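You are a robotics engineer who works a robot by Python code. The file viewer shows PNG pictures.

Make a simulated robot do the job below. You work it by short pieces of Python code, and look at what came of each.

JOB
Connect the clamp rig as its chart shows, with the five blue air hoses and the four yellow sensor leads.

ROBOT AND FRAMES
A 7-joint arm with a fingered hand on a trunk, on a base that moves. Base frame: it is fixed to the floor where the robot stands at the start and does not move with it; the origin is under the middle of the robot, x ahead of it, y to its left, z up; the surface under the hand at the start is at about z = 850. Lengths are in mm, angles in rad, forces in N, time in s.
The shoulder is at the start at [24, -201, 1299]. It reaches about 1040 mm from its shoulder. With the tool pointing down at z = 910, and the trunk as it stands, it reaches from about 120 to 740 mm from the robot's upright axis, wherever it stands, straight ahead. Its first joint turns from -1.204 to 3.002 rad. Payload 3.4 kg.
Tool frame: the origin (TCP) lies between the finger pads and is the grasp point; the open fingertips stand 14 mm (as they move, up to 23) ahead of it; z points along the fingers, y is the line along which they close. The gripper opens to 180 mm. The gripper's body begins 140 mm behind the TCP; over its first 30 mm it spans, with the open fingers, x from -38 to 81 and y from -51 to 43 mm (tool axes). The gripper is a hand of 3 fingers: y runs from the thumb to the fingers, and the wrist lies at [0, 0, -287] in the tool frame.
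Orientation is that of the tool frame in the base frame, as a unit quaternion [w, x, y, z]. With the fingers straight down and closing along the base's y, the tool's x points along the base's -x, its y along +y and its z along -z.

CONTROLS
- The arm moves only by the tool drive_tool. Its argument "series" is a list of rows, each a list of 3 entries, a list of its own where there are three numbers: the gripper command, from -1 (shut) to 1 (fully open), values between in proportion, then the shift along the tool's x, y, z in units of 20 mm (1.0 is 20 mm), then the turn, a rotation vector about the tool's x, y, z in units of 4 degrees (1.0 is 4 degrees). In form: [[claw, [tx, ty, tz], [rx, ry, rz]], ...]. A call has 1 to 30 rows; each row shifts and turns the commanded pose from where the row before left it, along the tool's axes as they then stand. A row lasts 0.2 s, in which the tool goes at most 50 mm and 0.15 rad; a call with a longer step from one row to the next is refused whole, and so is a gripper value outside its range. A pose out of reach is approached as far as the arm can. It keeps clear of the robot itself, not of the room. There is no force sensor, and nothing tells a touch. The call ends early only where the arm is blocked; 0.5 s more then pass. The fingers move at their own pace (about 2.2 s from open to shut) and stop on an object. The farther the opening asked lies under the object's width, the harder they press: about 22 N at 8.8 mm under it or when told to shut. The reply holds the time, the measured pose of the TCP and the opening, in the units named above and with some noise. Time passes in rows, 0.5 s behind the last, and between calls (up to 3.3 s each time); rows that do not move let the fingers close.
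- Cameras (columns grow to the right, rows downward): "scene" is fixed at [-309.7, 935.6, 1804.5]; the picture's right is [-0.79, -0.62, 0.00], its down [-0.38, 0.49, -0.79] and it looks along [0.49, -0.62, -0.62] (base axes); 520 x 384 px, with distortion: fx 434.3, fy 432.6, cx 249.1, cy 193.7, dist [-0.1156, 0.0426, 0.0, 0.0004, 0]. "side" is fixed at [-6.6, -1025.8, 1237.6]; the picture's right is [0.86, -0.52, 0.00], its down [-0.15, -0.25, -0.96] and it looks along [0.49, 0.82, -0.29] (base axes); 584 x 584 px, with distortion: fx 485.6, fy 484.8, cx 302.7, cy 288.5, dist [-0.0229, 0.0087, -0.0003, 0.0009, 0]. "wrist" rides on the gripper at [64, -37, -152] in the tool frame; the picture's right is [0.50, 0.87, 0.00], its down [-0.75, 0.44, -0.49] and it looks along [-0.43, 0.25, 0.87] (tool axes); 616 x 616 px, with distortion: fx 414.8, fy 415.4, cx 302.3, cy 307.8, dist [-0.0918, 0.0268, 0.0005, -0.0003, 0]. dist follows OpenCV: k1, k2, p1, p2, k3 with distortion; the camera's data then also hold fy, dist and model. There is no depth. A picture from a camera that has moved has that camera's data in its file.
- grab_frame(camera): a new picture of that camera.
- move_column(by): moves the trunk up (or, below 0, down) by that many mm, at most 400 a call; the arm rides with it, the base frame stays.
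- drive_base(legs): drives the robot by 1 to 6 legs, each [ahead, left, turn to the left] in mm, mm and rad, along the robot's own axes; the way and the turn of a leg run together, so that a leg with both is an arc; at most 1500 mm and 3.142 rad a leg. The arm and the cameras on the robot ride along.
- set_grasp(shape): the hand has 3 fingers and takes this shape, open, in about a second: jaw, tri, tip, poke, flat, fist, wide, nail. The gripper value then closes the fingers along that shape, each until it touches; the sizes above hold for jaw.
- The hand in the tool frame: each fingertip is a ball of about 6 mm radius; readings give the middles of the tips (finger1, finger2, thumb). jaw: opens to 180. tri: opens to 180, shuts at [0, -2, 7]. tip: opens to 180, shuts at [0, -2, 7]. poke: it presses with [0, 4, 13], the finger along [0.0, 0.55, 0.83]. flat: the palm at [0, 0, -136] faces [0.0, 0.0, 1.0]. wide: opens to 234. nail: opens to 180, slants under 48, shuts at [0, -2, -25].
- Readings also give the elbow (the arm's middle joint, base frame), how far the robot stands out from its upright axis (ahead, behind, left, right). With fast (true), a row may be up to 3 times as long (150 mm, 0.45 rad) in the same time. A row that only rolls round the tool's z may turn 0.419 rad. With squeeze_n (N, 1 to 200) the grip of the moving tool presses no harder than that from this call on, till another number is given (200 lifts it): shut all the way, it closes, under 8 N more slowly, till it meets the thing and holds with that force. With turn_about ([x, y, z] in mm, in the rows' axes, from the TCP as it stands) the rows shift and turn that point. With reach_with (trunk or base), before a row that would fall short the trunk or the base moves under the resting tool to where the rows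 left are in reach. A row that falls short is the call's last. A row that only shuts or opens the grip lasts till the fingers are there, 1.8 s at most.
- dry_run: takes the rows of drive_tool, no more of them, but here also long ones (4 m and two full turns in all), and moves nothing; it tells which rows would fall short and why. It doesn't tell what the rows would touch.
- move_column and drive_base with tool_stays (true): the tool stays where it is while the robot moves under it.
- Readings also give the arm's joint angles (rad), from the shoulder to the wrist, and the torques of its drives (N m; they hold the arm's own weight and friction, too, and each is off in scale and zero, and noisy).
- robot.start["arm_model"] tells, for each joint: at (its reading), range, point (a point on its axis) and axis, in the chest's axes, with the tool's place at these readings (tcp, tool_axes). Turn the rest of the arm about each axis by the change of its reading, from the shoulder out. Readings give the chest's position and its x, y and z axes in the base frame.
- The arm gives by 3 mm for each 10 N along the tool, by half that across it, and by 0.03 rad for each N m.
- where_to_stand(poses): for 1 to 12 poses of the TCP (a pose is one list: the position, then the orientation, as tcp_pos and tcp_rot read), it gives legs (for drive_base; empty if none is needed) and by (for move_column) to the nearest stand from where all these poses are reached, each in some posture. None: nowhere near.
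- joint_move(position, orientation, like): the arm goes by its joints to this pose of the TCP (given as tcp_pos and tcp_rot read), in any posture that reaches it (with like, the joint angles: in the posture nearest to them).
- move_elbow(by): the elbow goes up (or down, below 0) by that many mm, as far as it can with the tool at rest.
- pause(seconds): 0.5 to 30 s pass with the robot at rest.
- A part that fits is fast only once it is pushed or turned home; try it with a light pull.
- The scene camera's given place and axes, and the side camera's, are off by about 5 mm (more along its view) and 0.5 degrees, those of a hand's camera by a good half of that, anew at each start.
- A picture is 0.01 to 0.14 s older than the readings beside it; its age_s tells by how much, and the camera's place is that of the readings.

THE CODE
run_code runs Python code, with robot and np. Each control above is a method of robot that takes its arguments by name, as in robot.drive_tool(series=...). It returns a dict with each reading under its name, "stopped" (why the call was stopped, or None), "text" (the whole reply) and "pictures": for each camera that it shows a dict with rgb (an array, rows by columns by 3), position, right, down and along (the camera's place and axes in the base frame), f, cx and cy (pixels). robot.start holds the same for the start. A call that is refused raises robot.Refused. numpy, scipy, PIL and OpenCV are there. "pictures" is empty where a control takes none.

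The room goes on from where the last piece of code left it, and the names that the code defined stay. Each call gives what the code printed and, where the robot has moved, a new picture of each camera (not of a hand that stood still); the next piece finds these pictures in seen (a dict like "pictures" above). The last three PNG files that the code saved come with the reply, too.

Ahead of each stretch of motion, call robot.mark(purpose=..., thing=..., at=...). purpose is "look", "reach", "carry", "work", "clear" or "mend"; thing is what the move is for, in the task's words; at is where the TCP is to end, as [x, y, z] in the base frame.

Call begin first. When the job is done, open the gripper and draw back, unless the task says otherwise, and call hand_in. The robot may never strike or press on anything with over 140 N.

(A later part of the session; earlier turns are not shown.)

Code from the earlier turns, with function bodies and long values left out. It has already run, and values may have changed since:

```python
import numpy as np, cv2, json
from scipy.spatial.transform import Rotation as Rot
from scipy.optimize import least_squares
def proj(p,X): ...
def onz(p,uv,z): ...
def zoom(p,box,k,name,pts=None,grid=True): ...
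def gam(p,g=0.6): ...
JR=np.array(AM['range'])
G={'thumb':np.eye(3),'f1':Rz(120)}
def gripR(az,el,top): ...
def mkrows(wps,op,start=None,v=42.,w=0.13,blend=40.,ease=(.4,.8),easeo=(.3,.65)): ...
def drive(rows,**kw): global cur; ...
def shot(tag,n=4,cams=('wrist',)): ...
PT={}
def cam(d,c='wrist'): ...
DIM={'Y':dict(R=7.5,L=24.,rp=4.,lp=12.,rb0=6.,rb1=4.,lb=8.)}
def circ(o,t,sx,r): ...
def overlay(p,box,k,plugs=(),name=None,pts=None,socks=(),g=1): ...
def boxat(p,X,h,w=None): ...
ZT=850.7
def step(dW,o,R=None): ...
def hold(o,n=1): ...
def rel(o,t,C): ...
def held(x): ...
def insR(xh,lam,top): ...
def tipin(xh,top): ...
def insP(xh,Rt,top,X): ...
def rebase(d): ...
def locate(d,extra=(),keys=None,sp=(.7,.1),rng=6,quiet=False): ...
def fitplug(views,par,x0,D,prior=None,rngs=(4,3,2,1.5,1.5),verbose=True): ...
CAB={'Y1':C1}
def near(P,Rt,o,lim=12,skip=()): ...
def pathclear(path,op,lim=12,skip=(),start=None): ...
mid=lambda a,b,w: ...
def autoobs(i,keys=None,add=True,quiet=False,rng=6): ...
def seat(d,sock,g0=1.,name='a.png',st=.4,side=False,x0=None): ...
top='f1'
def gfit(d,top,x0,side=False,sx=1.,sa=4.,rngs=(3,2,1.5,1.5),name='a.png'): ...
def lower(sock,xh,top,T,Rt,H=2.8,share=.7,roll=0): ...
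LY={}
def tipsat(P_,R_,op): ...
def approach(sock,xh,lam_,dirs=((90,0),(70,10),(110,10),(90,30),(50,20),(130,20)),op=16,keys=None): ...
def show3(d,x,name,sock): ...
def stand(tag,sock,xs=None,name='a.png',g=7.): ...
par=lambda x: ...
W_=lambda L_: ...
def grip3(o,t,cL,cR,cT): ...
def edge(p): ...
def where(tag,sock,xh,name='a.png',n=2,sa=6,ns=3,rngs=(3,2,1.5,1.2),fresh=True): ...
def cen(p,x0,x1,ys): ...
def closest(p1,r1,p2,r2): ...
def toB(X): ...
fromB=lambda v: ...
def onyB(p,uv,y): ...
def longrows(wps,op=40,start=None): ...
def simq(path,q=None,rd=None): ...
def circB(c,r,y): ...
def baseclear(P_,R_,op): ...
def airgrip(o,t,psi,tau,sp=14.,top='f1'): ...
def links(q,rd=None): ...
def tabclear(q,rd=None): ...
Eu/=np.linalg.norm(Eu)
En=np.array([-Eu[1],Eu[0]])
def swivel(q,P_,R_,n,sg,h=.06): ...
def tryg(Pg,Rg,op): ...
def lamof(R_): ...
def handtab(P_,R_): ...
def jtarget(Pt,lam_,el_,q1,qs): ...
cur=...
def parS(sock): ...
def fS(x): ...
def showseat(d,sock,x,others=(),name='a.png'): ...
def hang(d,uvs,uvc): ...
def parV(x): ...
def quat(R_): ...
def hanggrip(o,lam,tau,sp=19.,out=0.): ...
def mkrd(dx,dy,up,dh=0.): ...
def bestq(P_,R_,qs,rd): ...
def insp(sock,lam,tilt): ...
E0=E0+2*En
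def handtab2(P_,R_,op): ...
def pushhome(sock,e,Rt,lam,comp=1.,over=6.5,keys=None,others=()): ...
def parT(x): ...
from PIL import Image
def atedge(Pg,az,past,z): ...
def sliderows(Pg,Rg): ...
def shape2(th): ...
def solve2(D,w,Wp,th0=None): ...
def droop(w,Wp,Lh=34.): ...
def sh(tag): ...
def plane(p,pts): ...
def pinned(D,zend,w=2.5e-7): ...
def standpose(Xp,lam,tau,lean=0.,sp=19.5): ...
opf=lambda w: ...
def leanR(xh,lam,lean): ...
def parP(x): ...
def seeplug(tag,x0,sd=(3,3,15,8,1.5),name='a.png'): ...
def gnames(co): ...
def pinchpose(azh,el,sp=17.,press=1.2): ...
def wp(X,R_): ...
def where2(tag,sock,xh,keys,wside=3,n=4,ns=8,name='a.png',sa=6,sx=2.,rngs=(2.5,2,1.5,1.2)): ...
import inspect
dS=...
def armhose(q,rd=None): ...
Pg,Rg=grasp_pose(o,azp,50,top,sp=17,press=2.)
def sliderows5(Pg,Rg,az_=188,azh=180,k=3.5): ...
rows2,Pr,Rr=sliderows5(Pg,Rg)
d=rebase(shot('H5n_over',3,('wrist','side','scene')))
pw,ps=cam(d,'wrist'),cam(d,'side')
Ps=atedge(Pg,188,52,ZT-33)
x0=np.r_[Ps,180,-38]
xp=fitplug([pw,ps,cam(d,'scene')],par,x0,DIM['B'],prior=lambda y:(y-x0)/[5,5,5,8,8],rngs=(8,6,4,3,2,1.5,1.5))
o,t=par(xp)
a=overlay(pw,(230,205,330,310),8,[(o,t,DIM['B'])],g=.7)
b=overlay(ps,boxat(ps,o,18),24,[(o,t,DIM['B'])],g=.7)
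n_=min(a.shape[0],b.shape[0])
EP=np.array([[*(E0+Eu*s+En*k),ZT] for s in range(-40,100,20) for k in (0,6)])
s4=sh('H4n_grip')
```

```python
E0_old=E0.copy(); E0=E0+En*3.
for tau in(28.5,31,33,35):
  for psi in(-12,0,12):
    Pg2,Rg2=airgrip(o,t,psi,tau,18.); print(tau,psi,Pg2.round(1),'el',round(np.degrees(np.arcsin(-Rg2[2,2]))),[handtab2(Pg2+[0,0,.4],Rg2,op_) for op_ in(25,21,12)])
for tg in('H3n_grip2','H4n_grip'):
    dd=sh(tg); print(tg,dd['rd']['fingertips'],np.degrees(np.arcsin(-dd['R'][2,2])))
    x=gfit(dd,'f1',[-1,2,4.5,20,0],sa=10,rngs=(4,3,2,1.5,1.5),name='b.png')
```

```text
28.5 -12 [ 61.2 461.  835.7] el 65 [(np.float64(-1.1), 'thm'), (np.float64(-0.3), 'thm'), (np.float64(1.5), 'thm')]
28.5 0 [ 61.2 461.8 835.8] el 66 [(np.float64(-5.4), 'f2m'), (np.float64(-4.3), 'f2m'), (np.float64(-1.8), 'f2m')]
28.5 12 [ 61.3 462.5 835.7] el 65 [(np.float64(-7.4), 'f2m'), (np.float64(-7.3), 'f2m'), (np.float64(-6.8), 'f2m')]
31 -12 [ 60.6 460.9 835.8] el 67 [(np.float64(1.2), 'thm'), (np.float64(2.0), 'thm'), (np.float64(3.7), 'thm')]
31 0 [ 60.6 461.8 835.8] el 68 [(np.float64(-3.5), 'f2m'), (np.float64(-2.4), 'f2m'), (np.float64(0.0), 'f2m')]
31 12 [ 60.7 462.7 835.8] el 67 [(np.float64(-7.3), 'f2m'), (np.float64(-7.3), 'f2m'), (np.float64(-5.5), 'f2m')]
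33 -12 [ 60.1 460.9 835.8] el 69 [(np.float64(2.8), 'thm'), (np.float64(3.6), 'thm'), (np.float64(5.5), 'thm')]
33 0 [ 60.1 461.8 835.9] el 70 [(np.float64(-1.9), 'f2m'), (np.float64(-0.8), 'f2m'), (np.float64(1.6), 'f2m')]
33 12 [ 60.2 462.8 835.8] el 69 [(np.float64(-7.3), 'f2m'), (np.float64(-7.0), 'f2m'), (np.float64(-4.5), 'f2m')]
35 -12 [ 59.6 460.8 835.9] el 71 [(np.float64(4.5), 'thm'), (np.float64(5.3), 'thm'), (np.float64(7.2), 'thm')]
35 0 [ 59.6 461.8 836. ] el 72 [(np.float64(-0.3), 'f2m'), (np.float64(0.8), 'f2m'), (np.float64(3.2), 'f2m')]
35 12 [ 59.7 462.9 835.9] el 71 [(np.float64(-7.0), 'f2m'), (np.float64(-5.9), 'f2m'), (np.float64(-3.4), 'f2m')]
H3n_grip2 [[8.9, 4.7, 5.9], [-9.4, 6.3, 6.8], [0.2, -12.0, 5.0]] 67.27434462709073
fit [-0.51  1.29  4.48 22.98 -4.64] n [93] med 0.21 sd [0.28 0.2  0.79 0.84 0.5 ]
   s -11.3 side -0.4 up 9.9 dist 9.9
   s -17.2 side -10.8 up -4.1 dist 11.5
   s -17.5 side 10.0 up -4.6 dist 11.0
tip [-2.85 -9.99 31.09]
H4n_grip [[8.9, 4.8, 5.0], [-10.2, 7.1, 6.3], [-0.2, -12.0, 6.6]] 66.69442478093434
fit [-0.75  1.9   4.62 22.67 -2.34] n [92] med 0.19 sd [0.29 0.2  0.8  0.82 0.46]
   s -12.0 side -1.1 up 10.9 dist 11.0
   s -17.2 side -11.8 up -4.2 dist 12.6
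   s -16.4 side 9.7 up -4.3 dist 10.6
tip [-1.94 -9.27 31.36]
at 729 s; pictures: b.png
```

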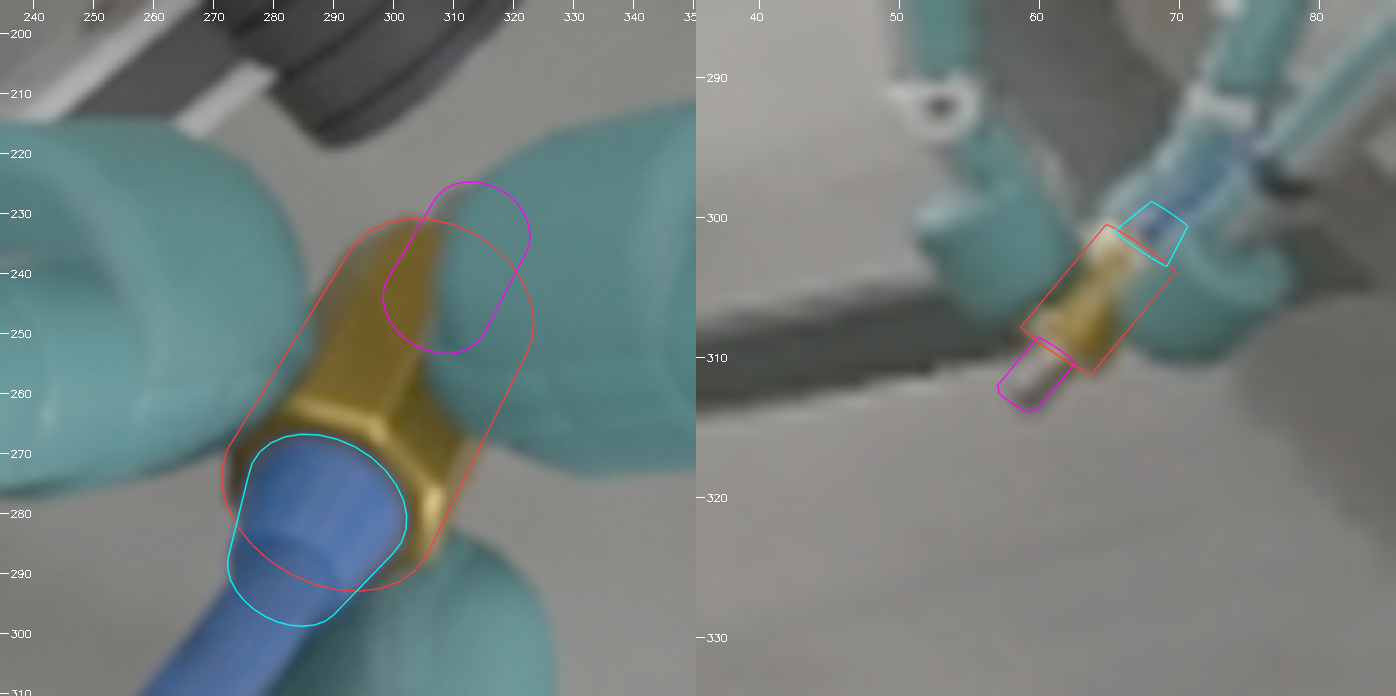

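```python
Pg,Rg=airgrip(o,t,-10,30.5,18.3); Pg=Pg+[0,0,.3]; T,R=d['T'],d['R']; print(handtab2(Pg,Rg,25),np.degrees(Rot.from_matrix(R.T@Rg).magnitude()))
robot.mark(purpose="reach",thing="near plug of the fifth blue air hose",at=Pg.tolist())
rows=mkrows([(Pg,Rg)],25,start=(T,R),v=2.6,w=.06,ease=(),easeo=()); print(len(rows),[handtab2(*a,28) for a in mkrows.path])
drive(rows+[step([0,0,0],25,Rg),step([0,0,0],20.5,Rg),step([0,0,0],20.5,Rg)]+hold(8,2),squeeze_n=15); OP=8
d=rebase(shot('H5n_grip',2,('wrist','side','scene')))
Rf=d['R']@G['f1']; pg=Rf.T@(o-17*t-d['T']); tg=Rf.T@t; xh0=np.r_[pg,np.degrees(np.arctan2(-tg[1],tg[2])),np.degrees(np.arcsin(tg[0]))]; print(xh0)
xh=gfit(d,'f1',[-1,2,xh0[2],22,0],sa=10,rngs=(4,3,2,1.5,1.5))
LY.pop('H5n',None); CAB.pop('H5',None); LY.pop('H5f',None)
xq=xh.copy(); xq[3]=min(xh[3],20)
for lam in range(165,250,10):
    Ri=insR(xq,lam,top); Pd=insP(xq,Ri,top,PT['AIR']-[0,0,12]); q_,m,j,e=bestq(Pd,Ri,[1.2,1.0,-1.4,1.6,-1.8,1.3,2.],cur); print(lam,near(Pd,Ri,14,35,skip=('air',)),m,j,q_.round(2),armhose(q_))
```

```text
(np.float64(1.7), 'thm') 8.262641066894094
3 [(np.float64(1.2), 'f2m'), (np.float64(1.8), 'f2m'), (np.float64(1.2), 'thm')]
t 732.0 stopped None tcp [61.4, 460.4, 836.5] [-0.169, -0.289, 0.936, 0.109] open 16.8 tips [[9.0, 6.4, 6.1], [-11.6, 7.1, 6.7], [1.0, -11.2, 5.8]]
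   q [1.199, 0.12, -1.796, 1.6, -1.59, 1.14, 2.691] tq [19.14, -1.91, 9.47, 4.56, 1.06, -0.22, 0.09] elbow [292.8, 105.0, 1177.7] chest [-123.2, 210.2, 1323.9]
[-0.4   2.82  5.44 30.23 -0.01]
fit [ 0.05  1.6   5.49 25.41 -2.12] n [93] med 0.16 sd [0.28 0.19 0.79 0.76 0.44]
   s -11.1 side -0.9 up 11.1 dist 11.2
   s -18.4 side -12.0 up -4.6 dist 12.8
   s -17.7 side 10.2 up -3.2 dist 10.7
tip [ -1.02 -10.83  31.67]
165 {'~H2': (-0.4, 'thm'), 'clrod': (33.8, 'thd')} 0.34 4 [ 0.89  1.1  -1.08  2.17 -2.24  1.57  2.57] ('H4', 92)
175 {'~H2': (0.8, 'thm'), '~H4': (27.6, 'cam'), 'clrod': (34.5, 'thd')} 0.34 4 [ 1.49  1.16 -1.79  2.17 -2.13  1.27  2.55] ('H4', 82)
185 {'~H2': (2.0, 'thm'), '~H4': (8.9, 'cam')} 0.34 4 [ 1.49  1.21 -1.79  2.18 -2.11  1.18  2.34] ('H4', 71)
195 {'~H4': (-7.2, 'cam'), '~H2': (5.2, 'thm'), '~H3': (32.8, 'cam')} 0.35 4 [ 1.39  1.27 -1.68  2.16 -2.07  1.13  2.08] ('H4', 61)
205 {'~H4': (-8.4, 'cam'), '~H2': (8.7, 'thm'), '~H3': (12.2, 'cam'), 'clrod': (34.9, 'f1d')} 0.38 4 [ 1.29  1.31 -1.59  2.14 -2.01  1.07  1.82] ('H4', 51)
215 {'~H3': (-6.7, 'cam'), '~H2': (0.8, 'f1m'), '~H4': (5.3, 'cam'), 'clrod': (32.4, 'f1d')} 0.41 4 [ 1.21  1.34 -1.51  2.1  -1.93  1.03  1.55] ('H4', 42)
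225 {'~H3': (-19.9, 'cam'), '~H2': (-5.8, 'f1m'), '~H4': (5.4, 'wrist'), 'clrod': (30.1, 'f1d'), '~H1': (31.0, 'cam')} 0.46 4 [ 1.14  1.35 -1.44  2.05 -1.84  1.    1.28] ('H4', 35)
235 {'~H3': (-7.8, 'cam'), '~H2': (-4.2, 'f1m'), '~H4': (-3.0, 'wrist'), '~H1': (14.8, 'cam'), 'clrod': (28.3, 'f1d')} 0.51 4 [ 1.13  1.36 -1.43  2.   -1.73  0.98  1.01] ('H4', 29)
245 {'~H4': (-10.0, 'wrist'), '~H3': (-2.0, 'cam'), '~H1': (-0.9, 'cam'), '~H2': (0.8, 'f1m'), 'clrod': (26.9, 'f1d')} 0.56 4 [ 1.11  1.35 -1.41  1.95 -1.64  1.    0.75] ('H4', 24)
at 732 s; pictures: scene, wrist, side, a.png
```

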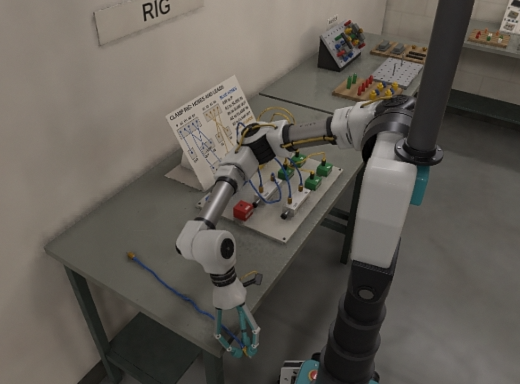

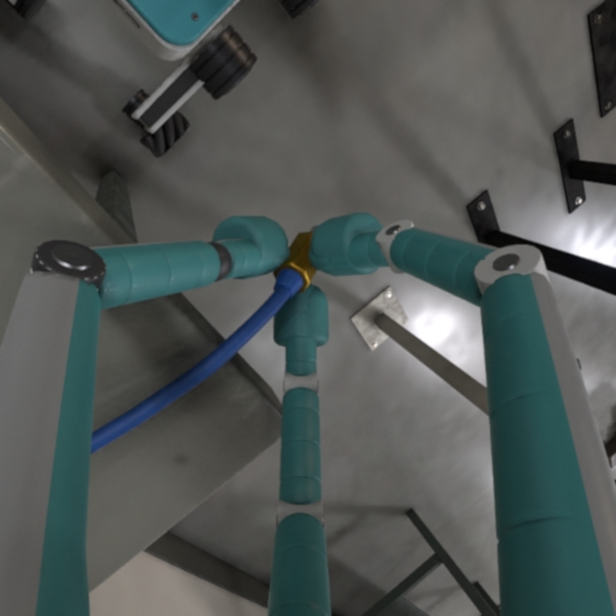

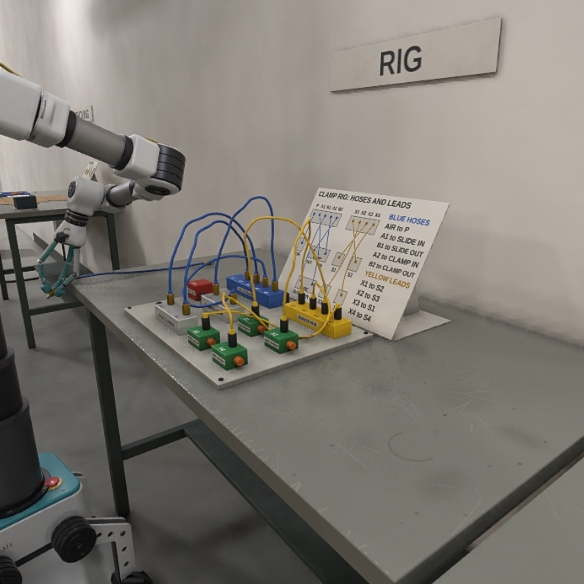

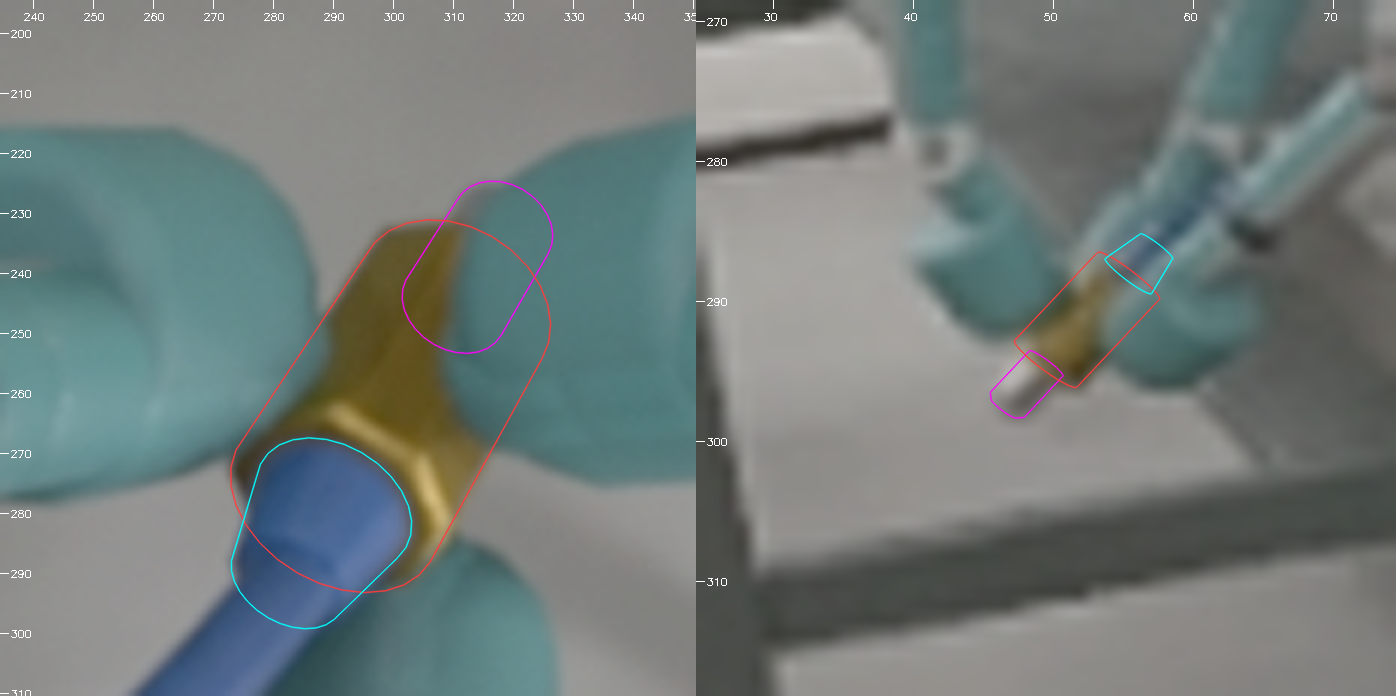

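```python
T,R=d['T'],d['R']; xq=xh.copy(); xq[3]=21; xq[4]=-1.
for lam,w2,w3 in[(186,(120,405,922,182,74),(235,225,980,186,92)),(186,(135,400,922,182,74),(260,230,980,186,90)),(186,(150,400,925,182,74),(290,230,975,186,90))]:
    Ri=insR(xq,lam,top); Ph=insP(xq,Ri,top,PT['AIR']+[0,0,22]); R3=gripR(w3[3],w3[4],top)
    W=[(T+[-6,-1,28],R),(w2[:3],gripR(w2[3],w2[4],top)),(w3[:3],R3),(Ph+[-18,32,20],mid(R3,Ri,.9)),(Ph,Ri)]
    rows=mkrows(W,OP,start=(T,R),v=[18,30,36,32,16],w=.12,blend=[12,45,80,25],ease=(.4,.8),easeo=(.3,.7)); cl=pathclear(mkrows.path,14,25,skip=('table',)); print(lam,len(rows),cl,min(handtab2(*a,12)[0] for a in mkrows.path))
    res=simq(mkrows.path); Q=np.array([a[0] for a in res]); print('  ',round(max(a[1] for a in res),1),res[-1][0].round(2),np.minimum(Q-JR[:,0],JR[:,1]-Q).min(0).round(2),min(armhose(a[0])[1] for a in res)); print('  ',robot.dry_run(series=rows+[step([0,0,-40],OP,Ri)])['text'][:200])
pc_=cam(d,'scene'); zoom(gam(pc_,.65),(115,235,175,285),14,'a.png'); print(onz(pc_,[(131,256)],858))
```

```text
186 21 {'~H2': (17.5, 'thm', 20)} 9.9
   0.0 [ 1.65  1.21 -1.88  2.22 -2.05  1.22  2.33] [1.29 0.54 0.68 0.28 0.81 0.62 0.21] 83
   every row is in reach
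fingertips at the last pose, as now bent (base frame): [[362.0, 90.0, 910.0], [376.0, 102.0, 916.0], [378.0, 81.0, 916.0]]
186 21 {'~H2': (17.5, 'thm', 20)} 9.9
   0.0 [ 1.63  1.22 -1.86  2.22 -2.05  1.22  2.33] [1.31 0.54 0.7  0.28 0.81 0.62 0.25] 83
   every row is in reach
fingertips at the last pose, as now bent (base frame): [[361.0, 90.0, 910.0], [376.0, 102.0, 916.0], [378.0, 81.0, 916.0]]
186 21 {'~H2': (17.5, 'thm', 20)} 10.0
   0.0 [ 1.62  1.22 -1.85  2.22 -2.05  1.23  2.33] [1.32 0.54 0.72 0.29 0.81 0.62 0.26] 83
   every row is in reach
fingertips at the last pose, as now bent (base frame): [[362.0, 90.0, 910.0], [376.0, 102.0, 916.0], [378.0, 81.0, 916.0]]
[511.91 441.91 858.  ]
at 732 s; pictures: scene, wrist, side, a.png
```

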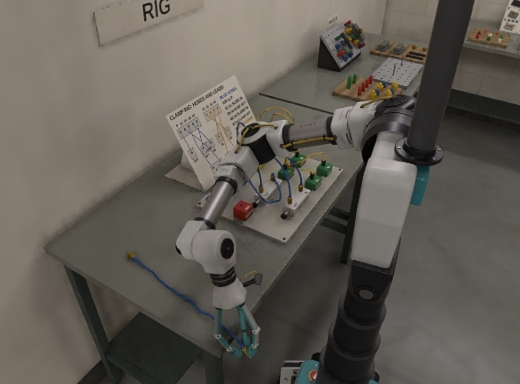

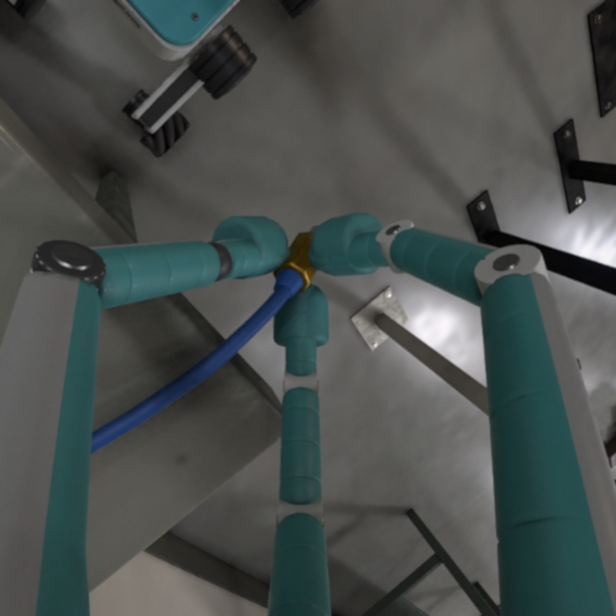

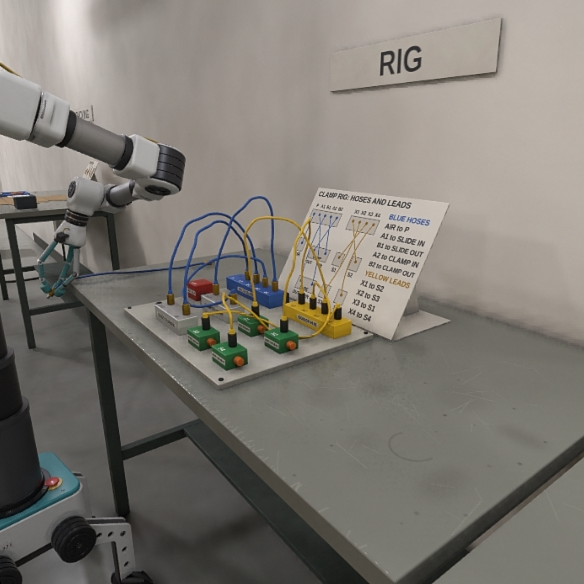

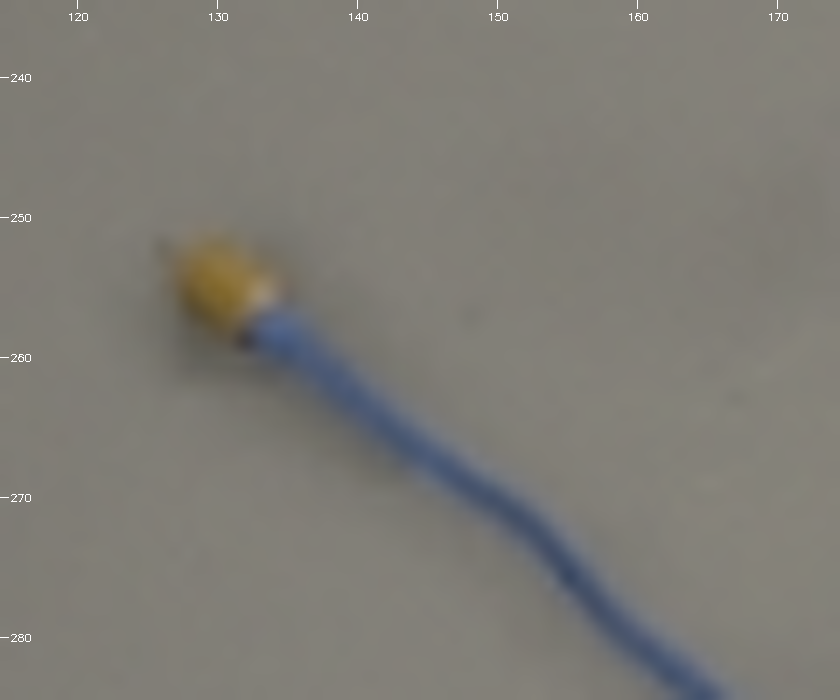

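```python
lam,w2,w3=186,(130,402,922,182,74),(250,228,978,186,90)
Ri=insR(xq,lam,top); Ph=insP(xq,Ri,top,PT['AIR']+[0,0,22]); R3=gripR(w3[3],w3[4],top)
W=[(T+[-6,-1,28],R),(w2[:3],gripR(w2[3],w2[4],top)),(w3[:3],R3),(Ph+[-18,32,20],mid(R3,Ri,.9)),(Ph,Ri)]
rows=mkrows(W,OP,start=(T,R),v=[18,30,36,32,16],w=.12,blend=[12,45,80,25],ease=(.4,.8),easeo=(.3,.7))
dr=robot.dry_run(series=rows+[step([0,0,-40],OP,Ri)])['text']; print(dr[:40])
if 'every row is in reach' in dr:
    robot.mark(purpose="carry",thing="blue air hose plug to AIR",at=Ph.tolist())
    drive(rows+hold(OP,1))
    d,T,Rt,x,e=where('AIR_hover','AIR',xq,n=2,ns=3,sa=8,rngs=(4,3,2,1.5,1.2)); print('error',e)
```

```text
every row is in reach
fingertips at the 
t 736.8 stopped None tcp [369.5, 91.1, 958.6] [0.181, -0.305, 0.934, -0.031] open 15.9 tips [[8.2, 5.0, 6.1], [-11.0, 4.8, 5.3], [1.0, -11.2, 5.8]]
   q [1.684, 1.18, -1.89, 2.222, -2.039, 1.244, 2.353] tq [13.53, -0.28, 8.47, 1.78, 0.3, -0.24, 0.09] elbow [205.1, -260.4, 1327.2] chest [-123.5, 206.2, 1318.0]
locate [] shift [ 0. -0.  0.] turn [0. 0. 0.] res 
fit [-0.47  2.19  6.32 22.81 -3.87] n [91, 7, 6] med 0.15 sd [0.26 0.18 0.72 0.69 0.42]
   s -12.7 side -0.3 up 11.0 dist 11.0
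   s -20.5 side -10.2 up -3.5 dist 10.7
   s -17.8 side 9.6 up -2.8 dist 10.0
tip - AIR [ 1.72 -0.16 21.59] axis [-1.3  -3.14]
by the old fit [ 1.57  1.79 22.1 ]
error [ 1.72 -0.16 21.59]
at 737 s; pictures: scene, wrist, side, a.png
```

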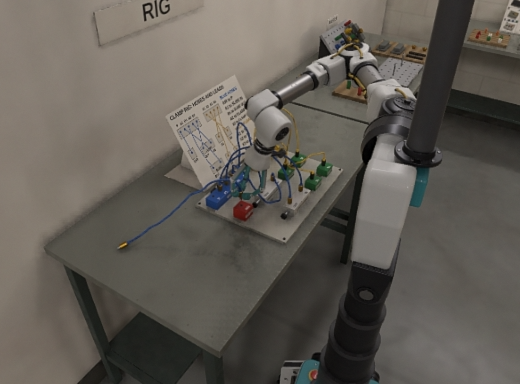

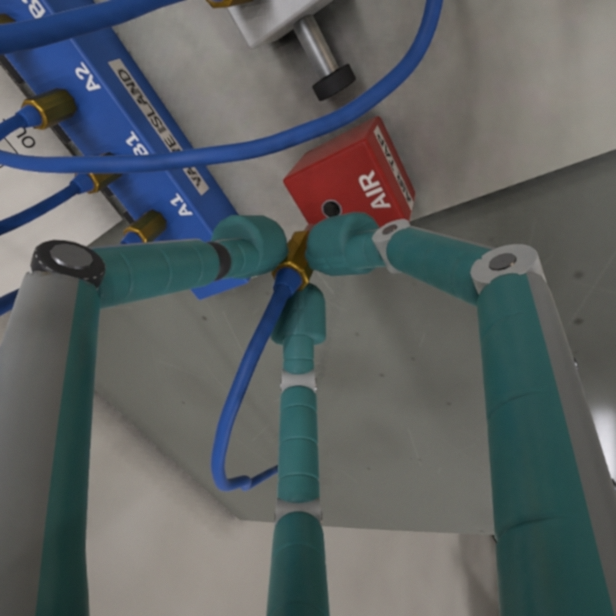

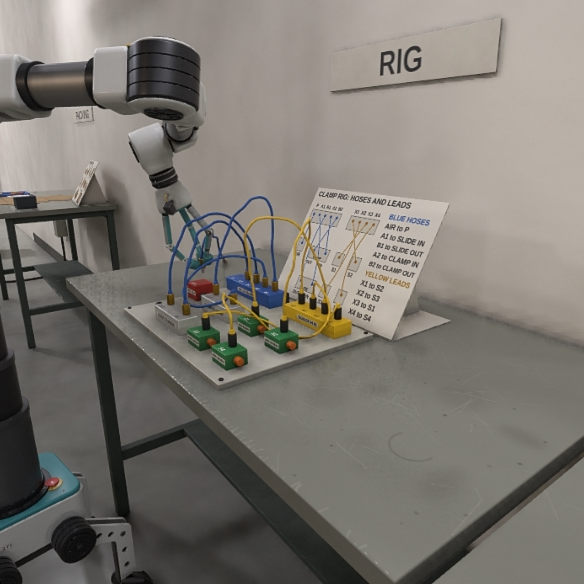

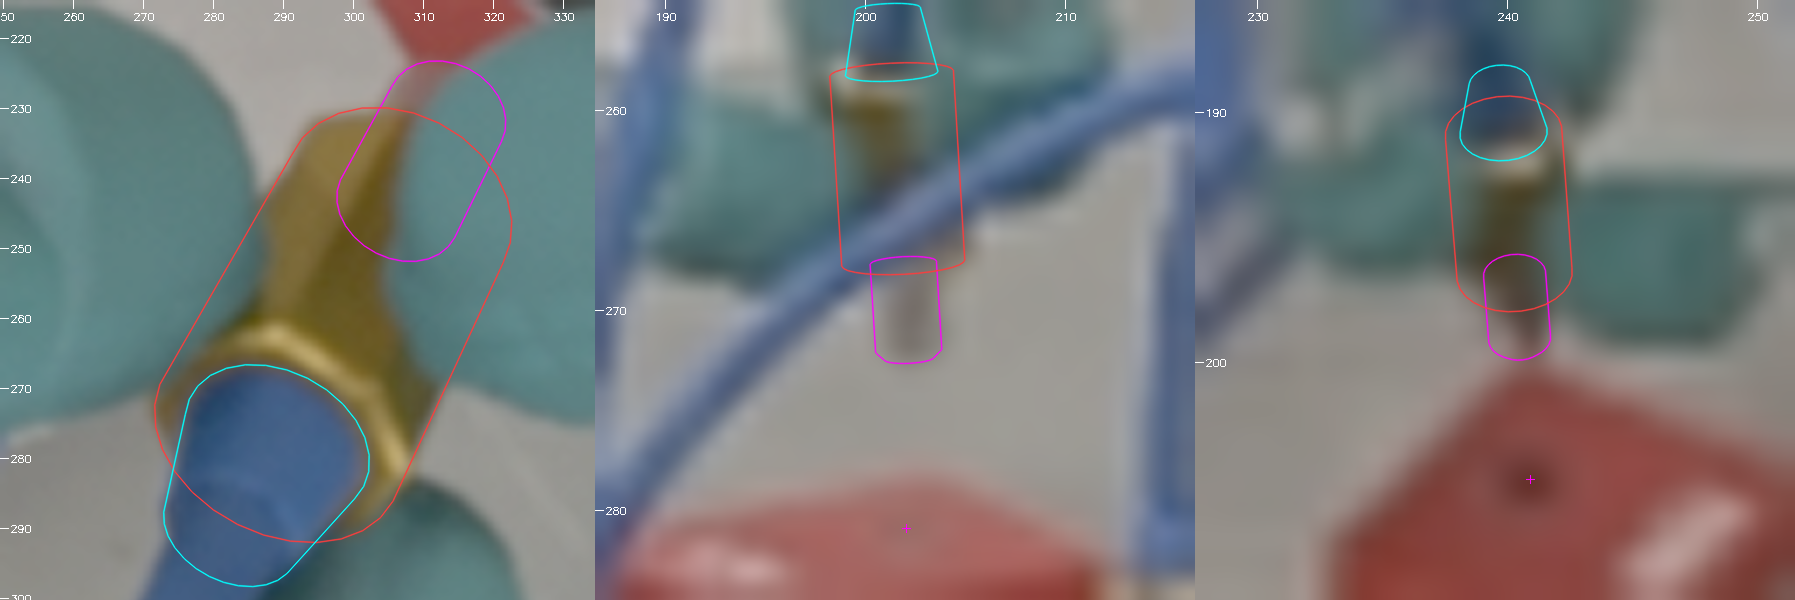

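```python
xh=np.array(x); T,Rt,pc=locate(d,keys=['AIR']); print(T+Rt@tipin(xh,top)-PT['AIR'])
Image.fromarray(zoom(gam(pc,.7),(310,190,355,230),20,None,proj(pc,circ(PT['AIR'],np.array([0,0,1.]),0,4.3)))).save('b.png')
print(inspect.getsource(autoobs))
```

```text
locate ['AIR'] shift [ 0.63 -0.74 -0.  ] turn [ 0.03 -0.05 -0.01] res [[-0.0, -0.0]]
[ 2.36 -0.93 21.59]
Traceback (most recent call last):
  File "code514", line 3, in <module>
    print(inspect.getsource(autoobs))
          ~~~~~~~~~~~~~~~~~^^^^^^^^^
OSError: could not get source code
at 737 s; pictures: b.png
```

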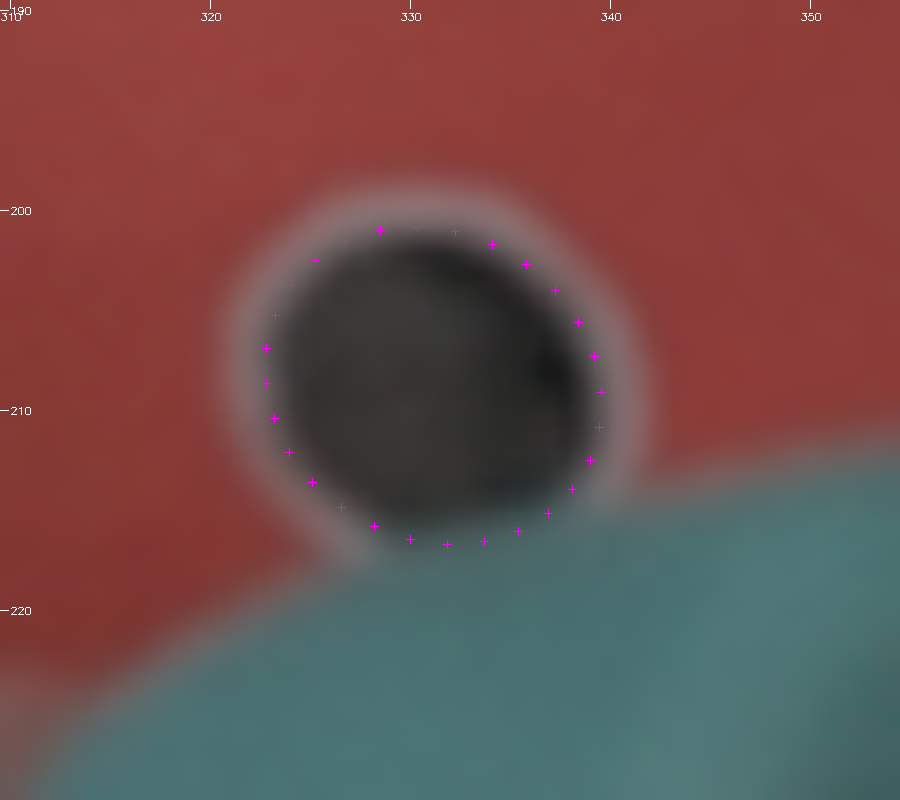

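```python
robot.mark(purpose="work",thing="blue air hose plug into AIR",at=(Ph-[0,0,34]).tolist())
lower('AIR',xh,top,T,Rt,H=2.2,share=.7)
d,T,Rt,x,e=where2('AIR_low','AIR',xh,['AIR'],wside=1,sa=4,sx=1.); print('error',e, 'raw',d['T']+d['R']@tipin(x,top)-PT['AIR'])
Image.fromarray(zoom(gam(d['pc'],.7),(285,205,335,250),16,None,proj(d['pc'],circ(PT['AIR'],np.array([0,0,1.]),0,4.3)))).save('b.png')
```

```text
at depth {'~H2': (1.5, 'thm'), 'air': (2.5, 'f1d'), '~H4': (6.4, 'cam')}
t 738.1 stopped None tcp [366.1, 89.2, 939.4] [0.196, -0.301, 0.933, -0.013] open 15.3 tips [[8.3, 5.1, 6.4], [-10.0, 4.8, 6.3], [1.0, -11.2, 5.8]]
   q [1.635, 1.208, -1.899, 2.243, -2.112, 1.176, 2.386] tq [13.15, 0.28, 8.52, 2.54, 0.29, -0.33, 0.13] elbow [198.0, -269.2, 1315.3] chest [-123.7, 205.9, 1318.0]
locate [] shift [ 0. -0. -0.] turn [0. 0. 0.] res 
fit [-0.58  2.41  6.77 22.67 -3.32] n [83, 16] med 0.14 sd [0.25 0.19 0.68 0.8  0.5 ]
   s -12.7 side -0.2 up 11.4 dist 11.4
   s -19.5 side -9.9 up -2.6 dist 10.2
   s -18.2 side 9.5 up -2.6 dist 9.9
tip - AIR [-0.96  0.57  1.81] axis [-0.12 -0.16]
error [-0.96  0.57  1.81] raw [-0.96  0.57  1.81]
at 738 s; pictures: scene, wrist, side, a.png, b.png
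```

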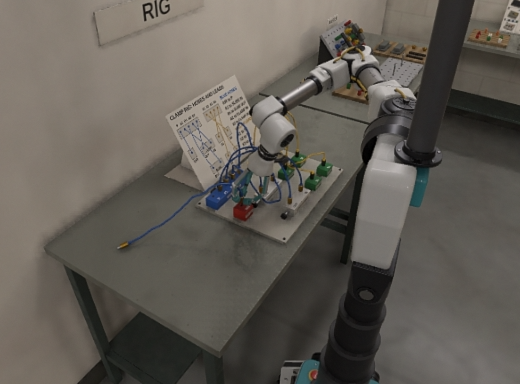

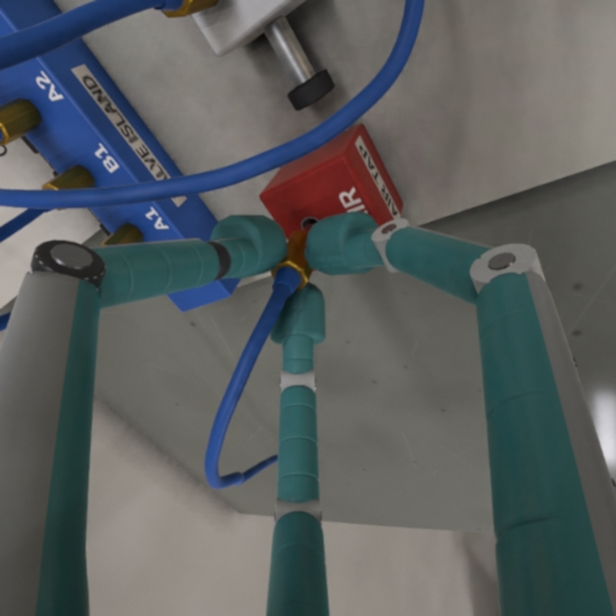

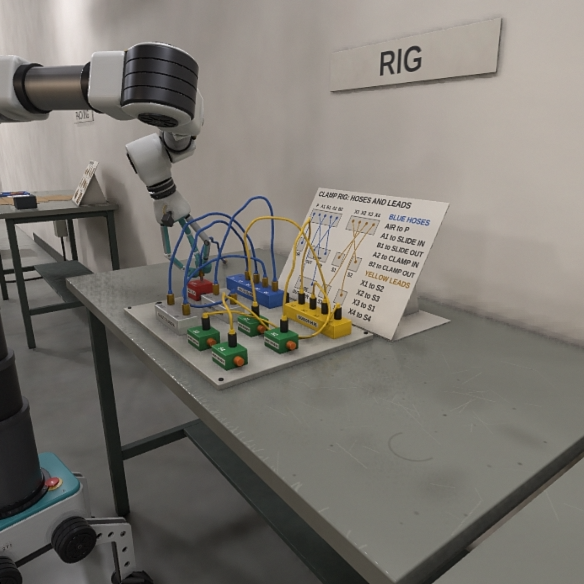

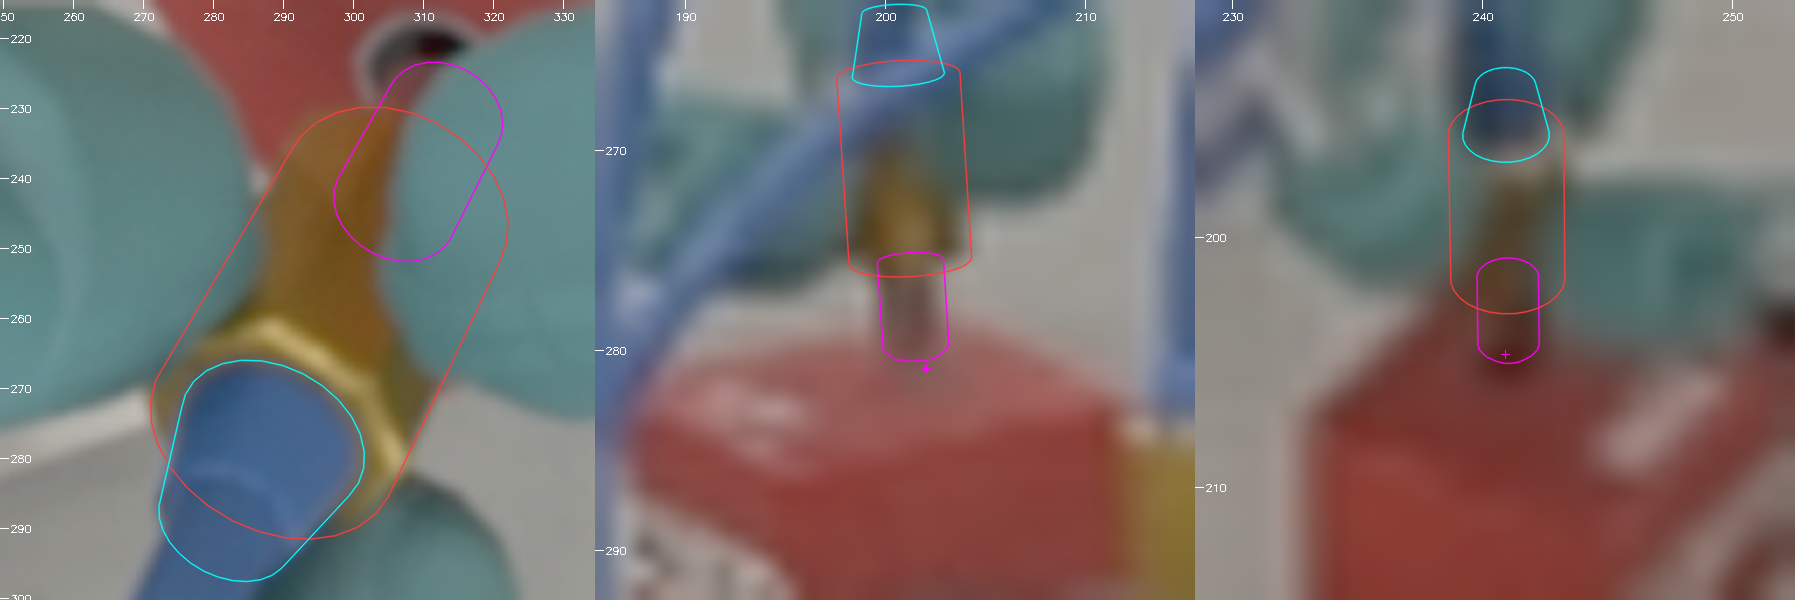

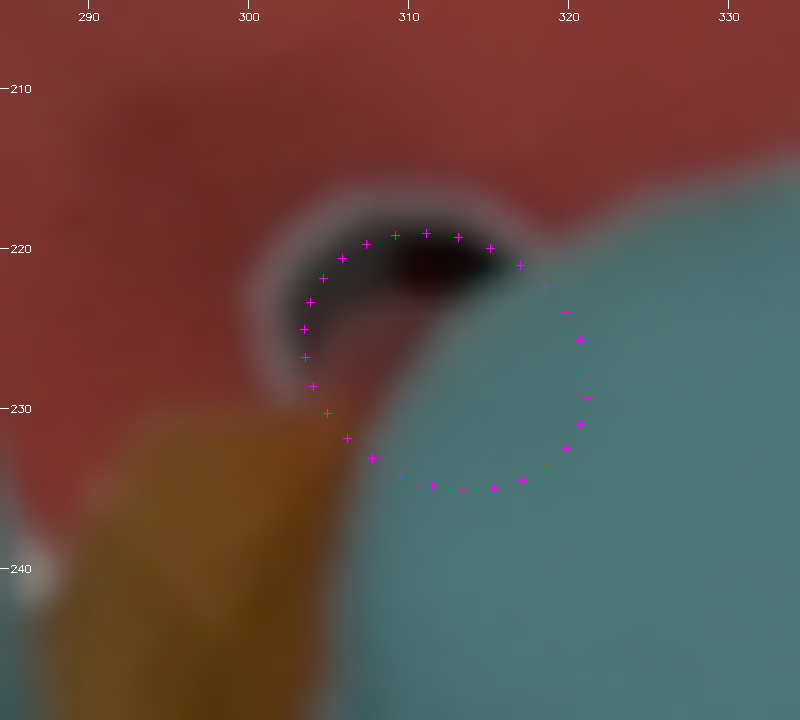

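```python
uv0=proj(d['pc'],PT['AIR'])[0]
im=d['wrist']['rgb'].astype(float); red=im[...,0]-im[...,1]
from scipy.ndimage import map_coordinates
# outer rim (red to grey) of the visible arc, in this picture and in the hover picture
def rimfit(dd,uvc,angs):
    im=dd['wrist']['rgb'].astype(float); red=im[...,0]-im[...,1]; pts=[]
    for a in np.radians(angs):
        r=np.linspace(6,17,111); v=map_coordinates(red,[uvc[1]+r*np.sin(a),uvc[0]+r*np.cos(a)],order=1); h=(v[-15:].mean()+v[15:45].min())/2; j=np.where(v<h)[0].max(); pts.append(uvc+r[j]*np.array([np.cos(a),np.sin(a)]))
    return np.array(pts)
dh=sh('AIR_hover'); P_=onz(dh['pc'],rimfit(dh,proj(dh['pc'],PT['AIR'])[0],range(160,360,15)),PT['AIR'][2]); rr=np.linalg.norm(P_-PT['AIR'],axis=1); print(rr.round(2))
P_=onz(d['pc'],rimfit(d,uv0+[-1.8,-1.3],range(175,300,10)),PT['AIR'][2])
r=least_squares(lambda c:np.linalg.norm(P_[:,:2]-c,axis=1)-rr.mean(),PT['AIR'][:2]); print(r.x-PT['AIR'][:2],r.fun.round(2))
e2=e.copy(); e2[:2]-=r.x-PT['AIR'][:2]; print(e2)
```

```text
[5.23 5.15 5.07 5.16 5.04 5.12 5.21 5.16 5.3  5.31 5.2  5.18 5.26 5.21]
[ 0.2  -0.77] [ 0.22  0.09  0.07 -0.   -0.11 -0.11 -0.15 -0.07 -0.01  0.04  0.08  0.13  0.13]
[-1.17  1.33  1.81]
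at 738 s; pictures: none, as the robot has not moved
```

```python
xh=np.array(x); e=np.array([-1.4,1.45,1.8]); d,T,Rt,ref=pushhome('AIR',e,Rt,186,comp=1.,over=7.,keys=[],others=('COUT',))
print(seat(d,'AIR',g0=1,st=3,side=True,name='b.png'))
```

```text
t 739.7 stopped None tcp [365.9, 89.2, 934.1] [0.197, -0.302, 0.933, -0.012] open 16.0 tips [[8.9, 3.6, 5.0], [-10.0, 4.8, 6.3], [1.0, -11.2, 5.8]]
   q [1.621, 1.21, -1.901, 2.234, -2.122, 1.164, 2.382] tq [12.42, 0.78, 7.78, 1.37, 0.03, 0.02, 0.06] elbow [201.3, -268.0, 1314.7] chest [-123.9, 206.2, 1318.0]
F [-1.33  1.02  2.72]
t 741.2 stopped None tcp [367.2, 90.2, 923.8] [0.198, -0.302, 0.933, -0.012] open 16.6 tips [[8.3, 3.9, 4.8], [-10.2, 3.9, 6.1], [-0.1, -12.3, 6.0]]
   q [1.597, 1.203, -1.906, 2.22, -2.149, 1.145, 2.391] tq [9.66, 0.88, 4.92, 0.82, -0.07, 0.38, 0.13] elbow [200.7, -266.4, 1307.1] chest [-125.0, 206.9, 1316.9]
F [-2.36  1.29 10.25]
locate [] shift [-0. -0. -0.] turn [0. 0. 0.] res 
[[-11.14  -0.42  12.52]
 [  3.03  10.2   18.02]
 [  4.56  -8.78  16.76]]
fit [-0.31  0.01  0.42  0.02  0.28] n [67, 7] med 0.12 sd [0.87 1.25 1.   0.55 0.44]
[-0.31  0.01  0.42  0.02  0.28]
at 741 s; pictures: scene, wrist, side, a.png, b.png
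```

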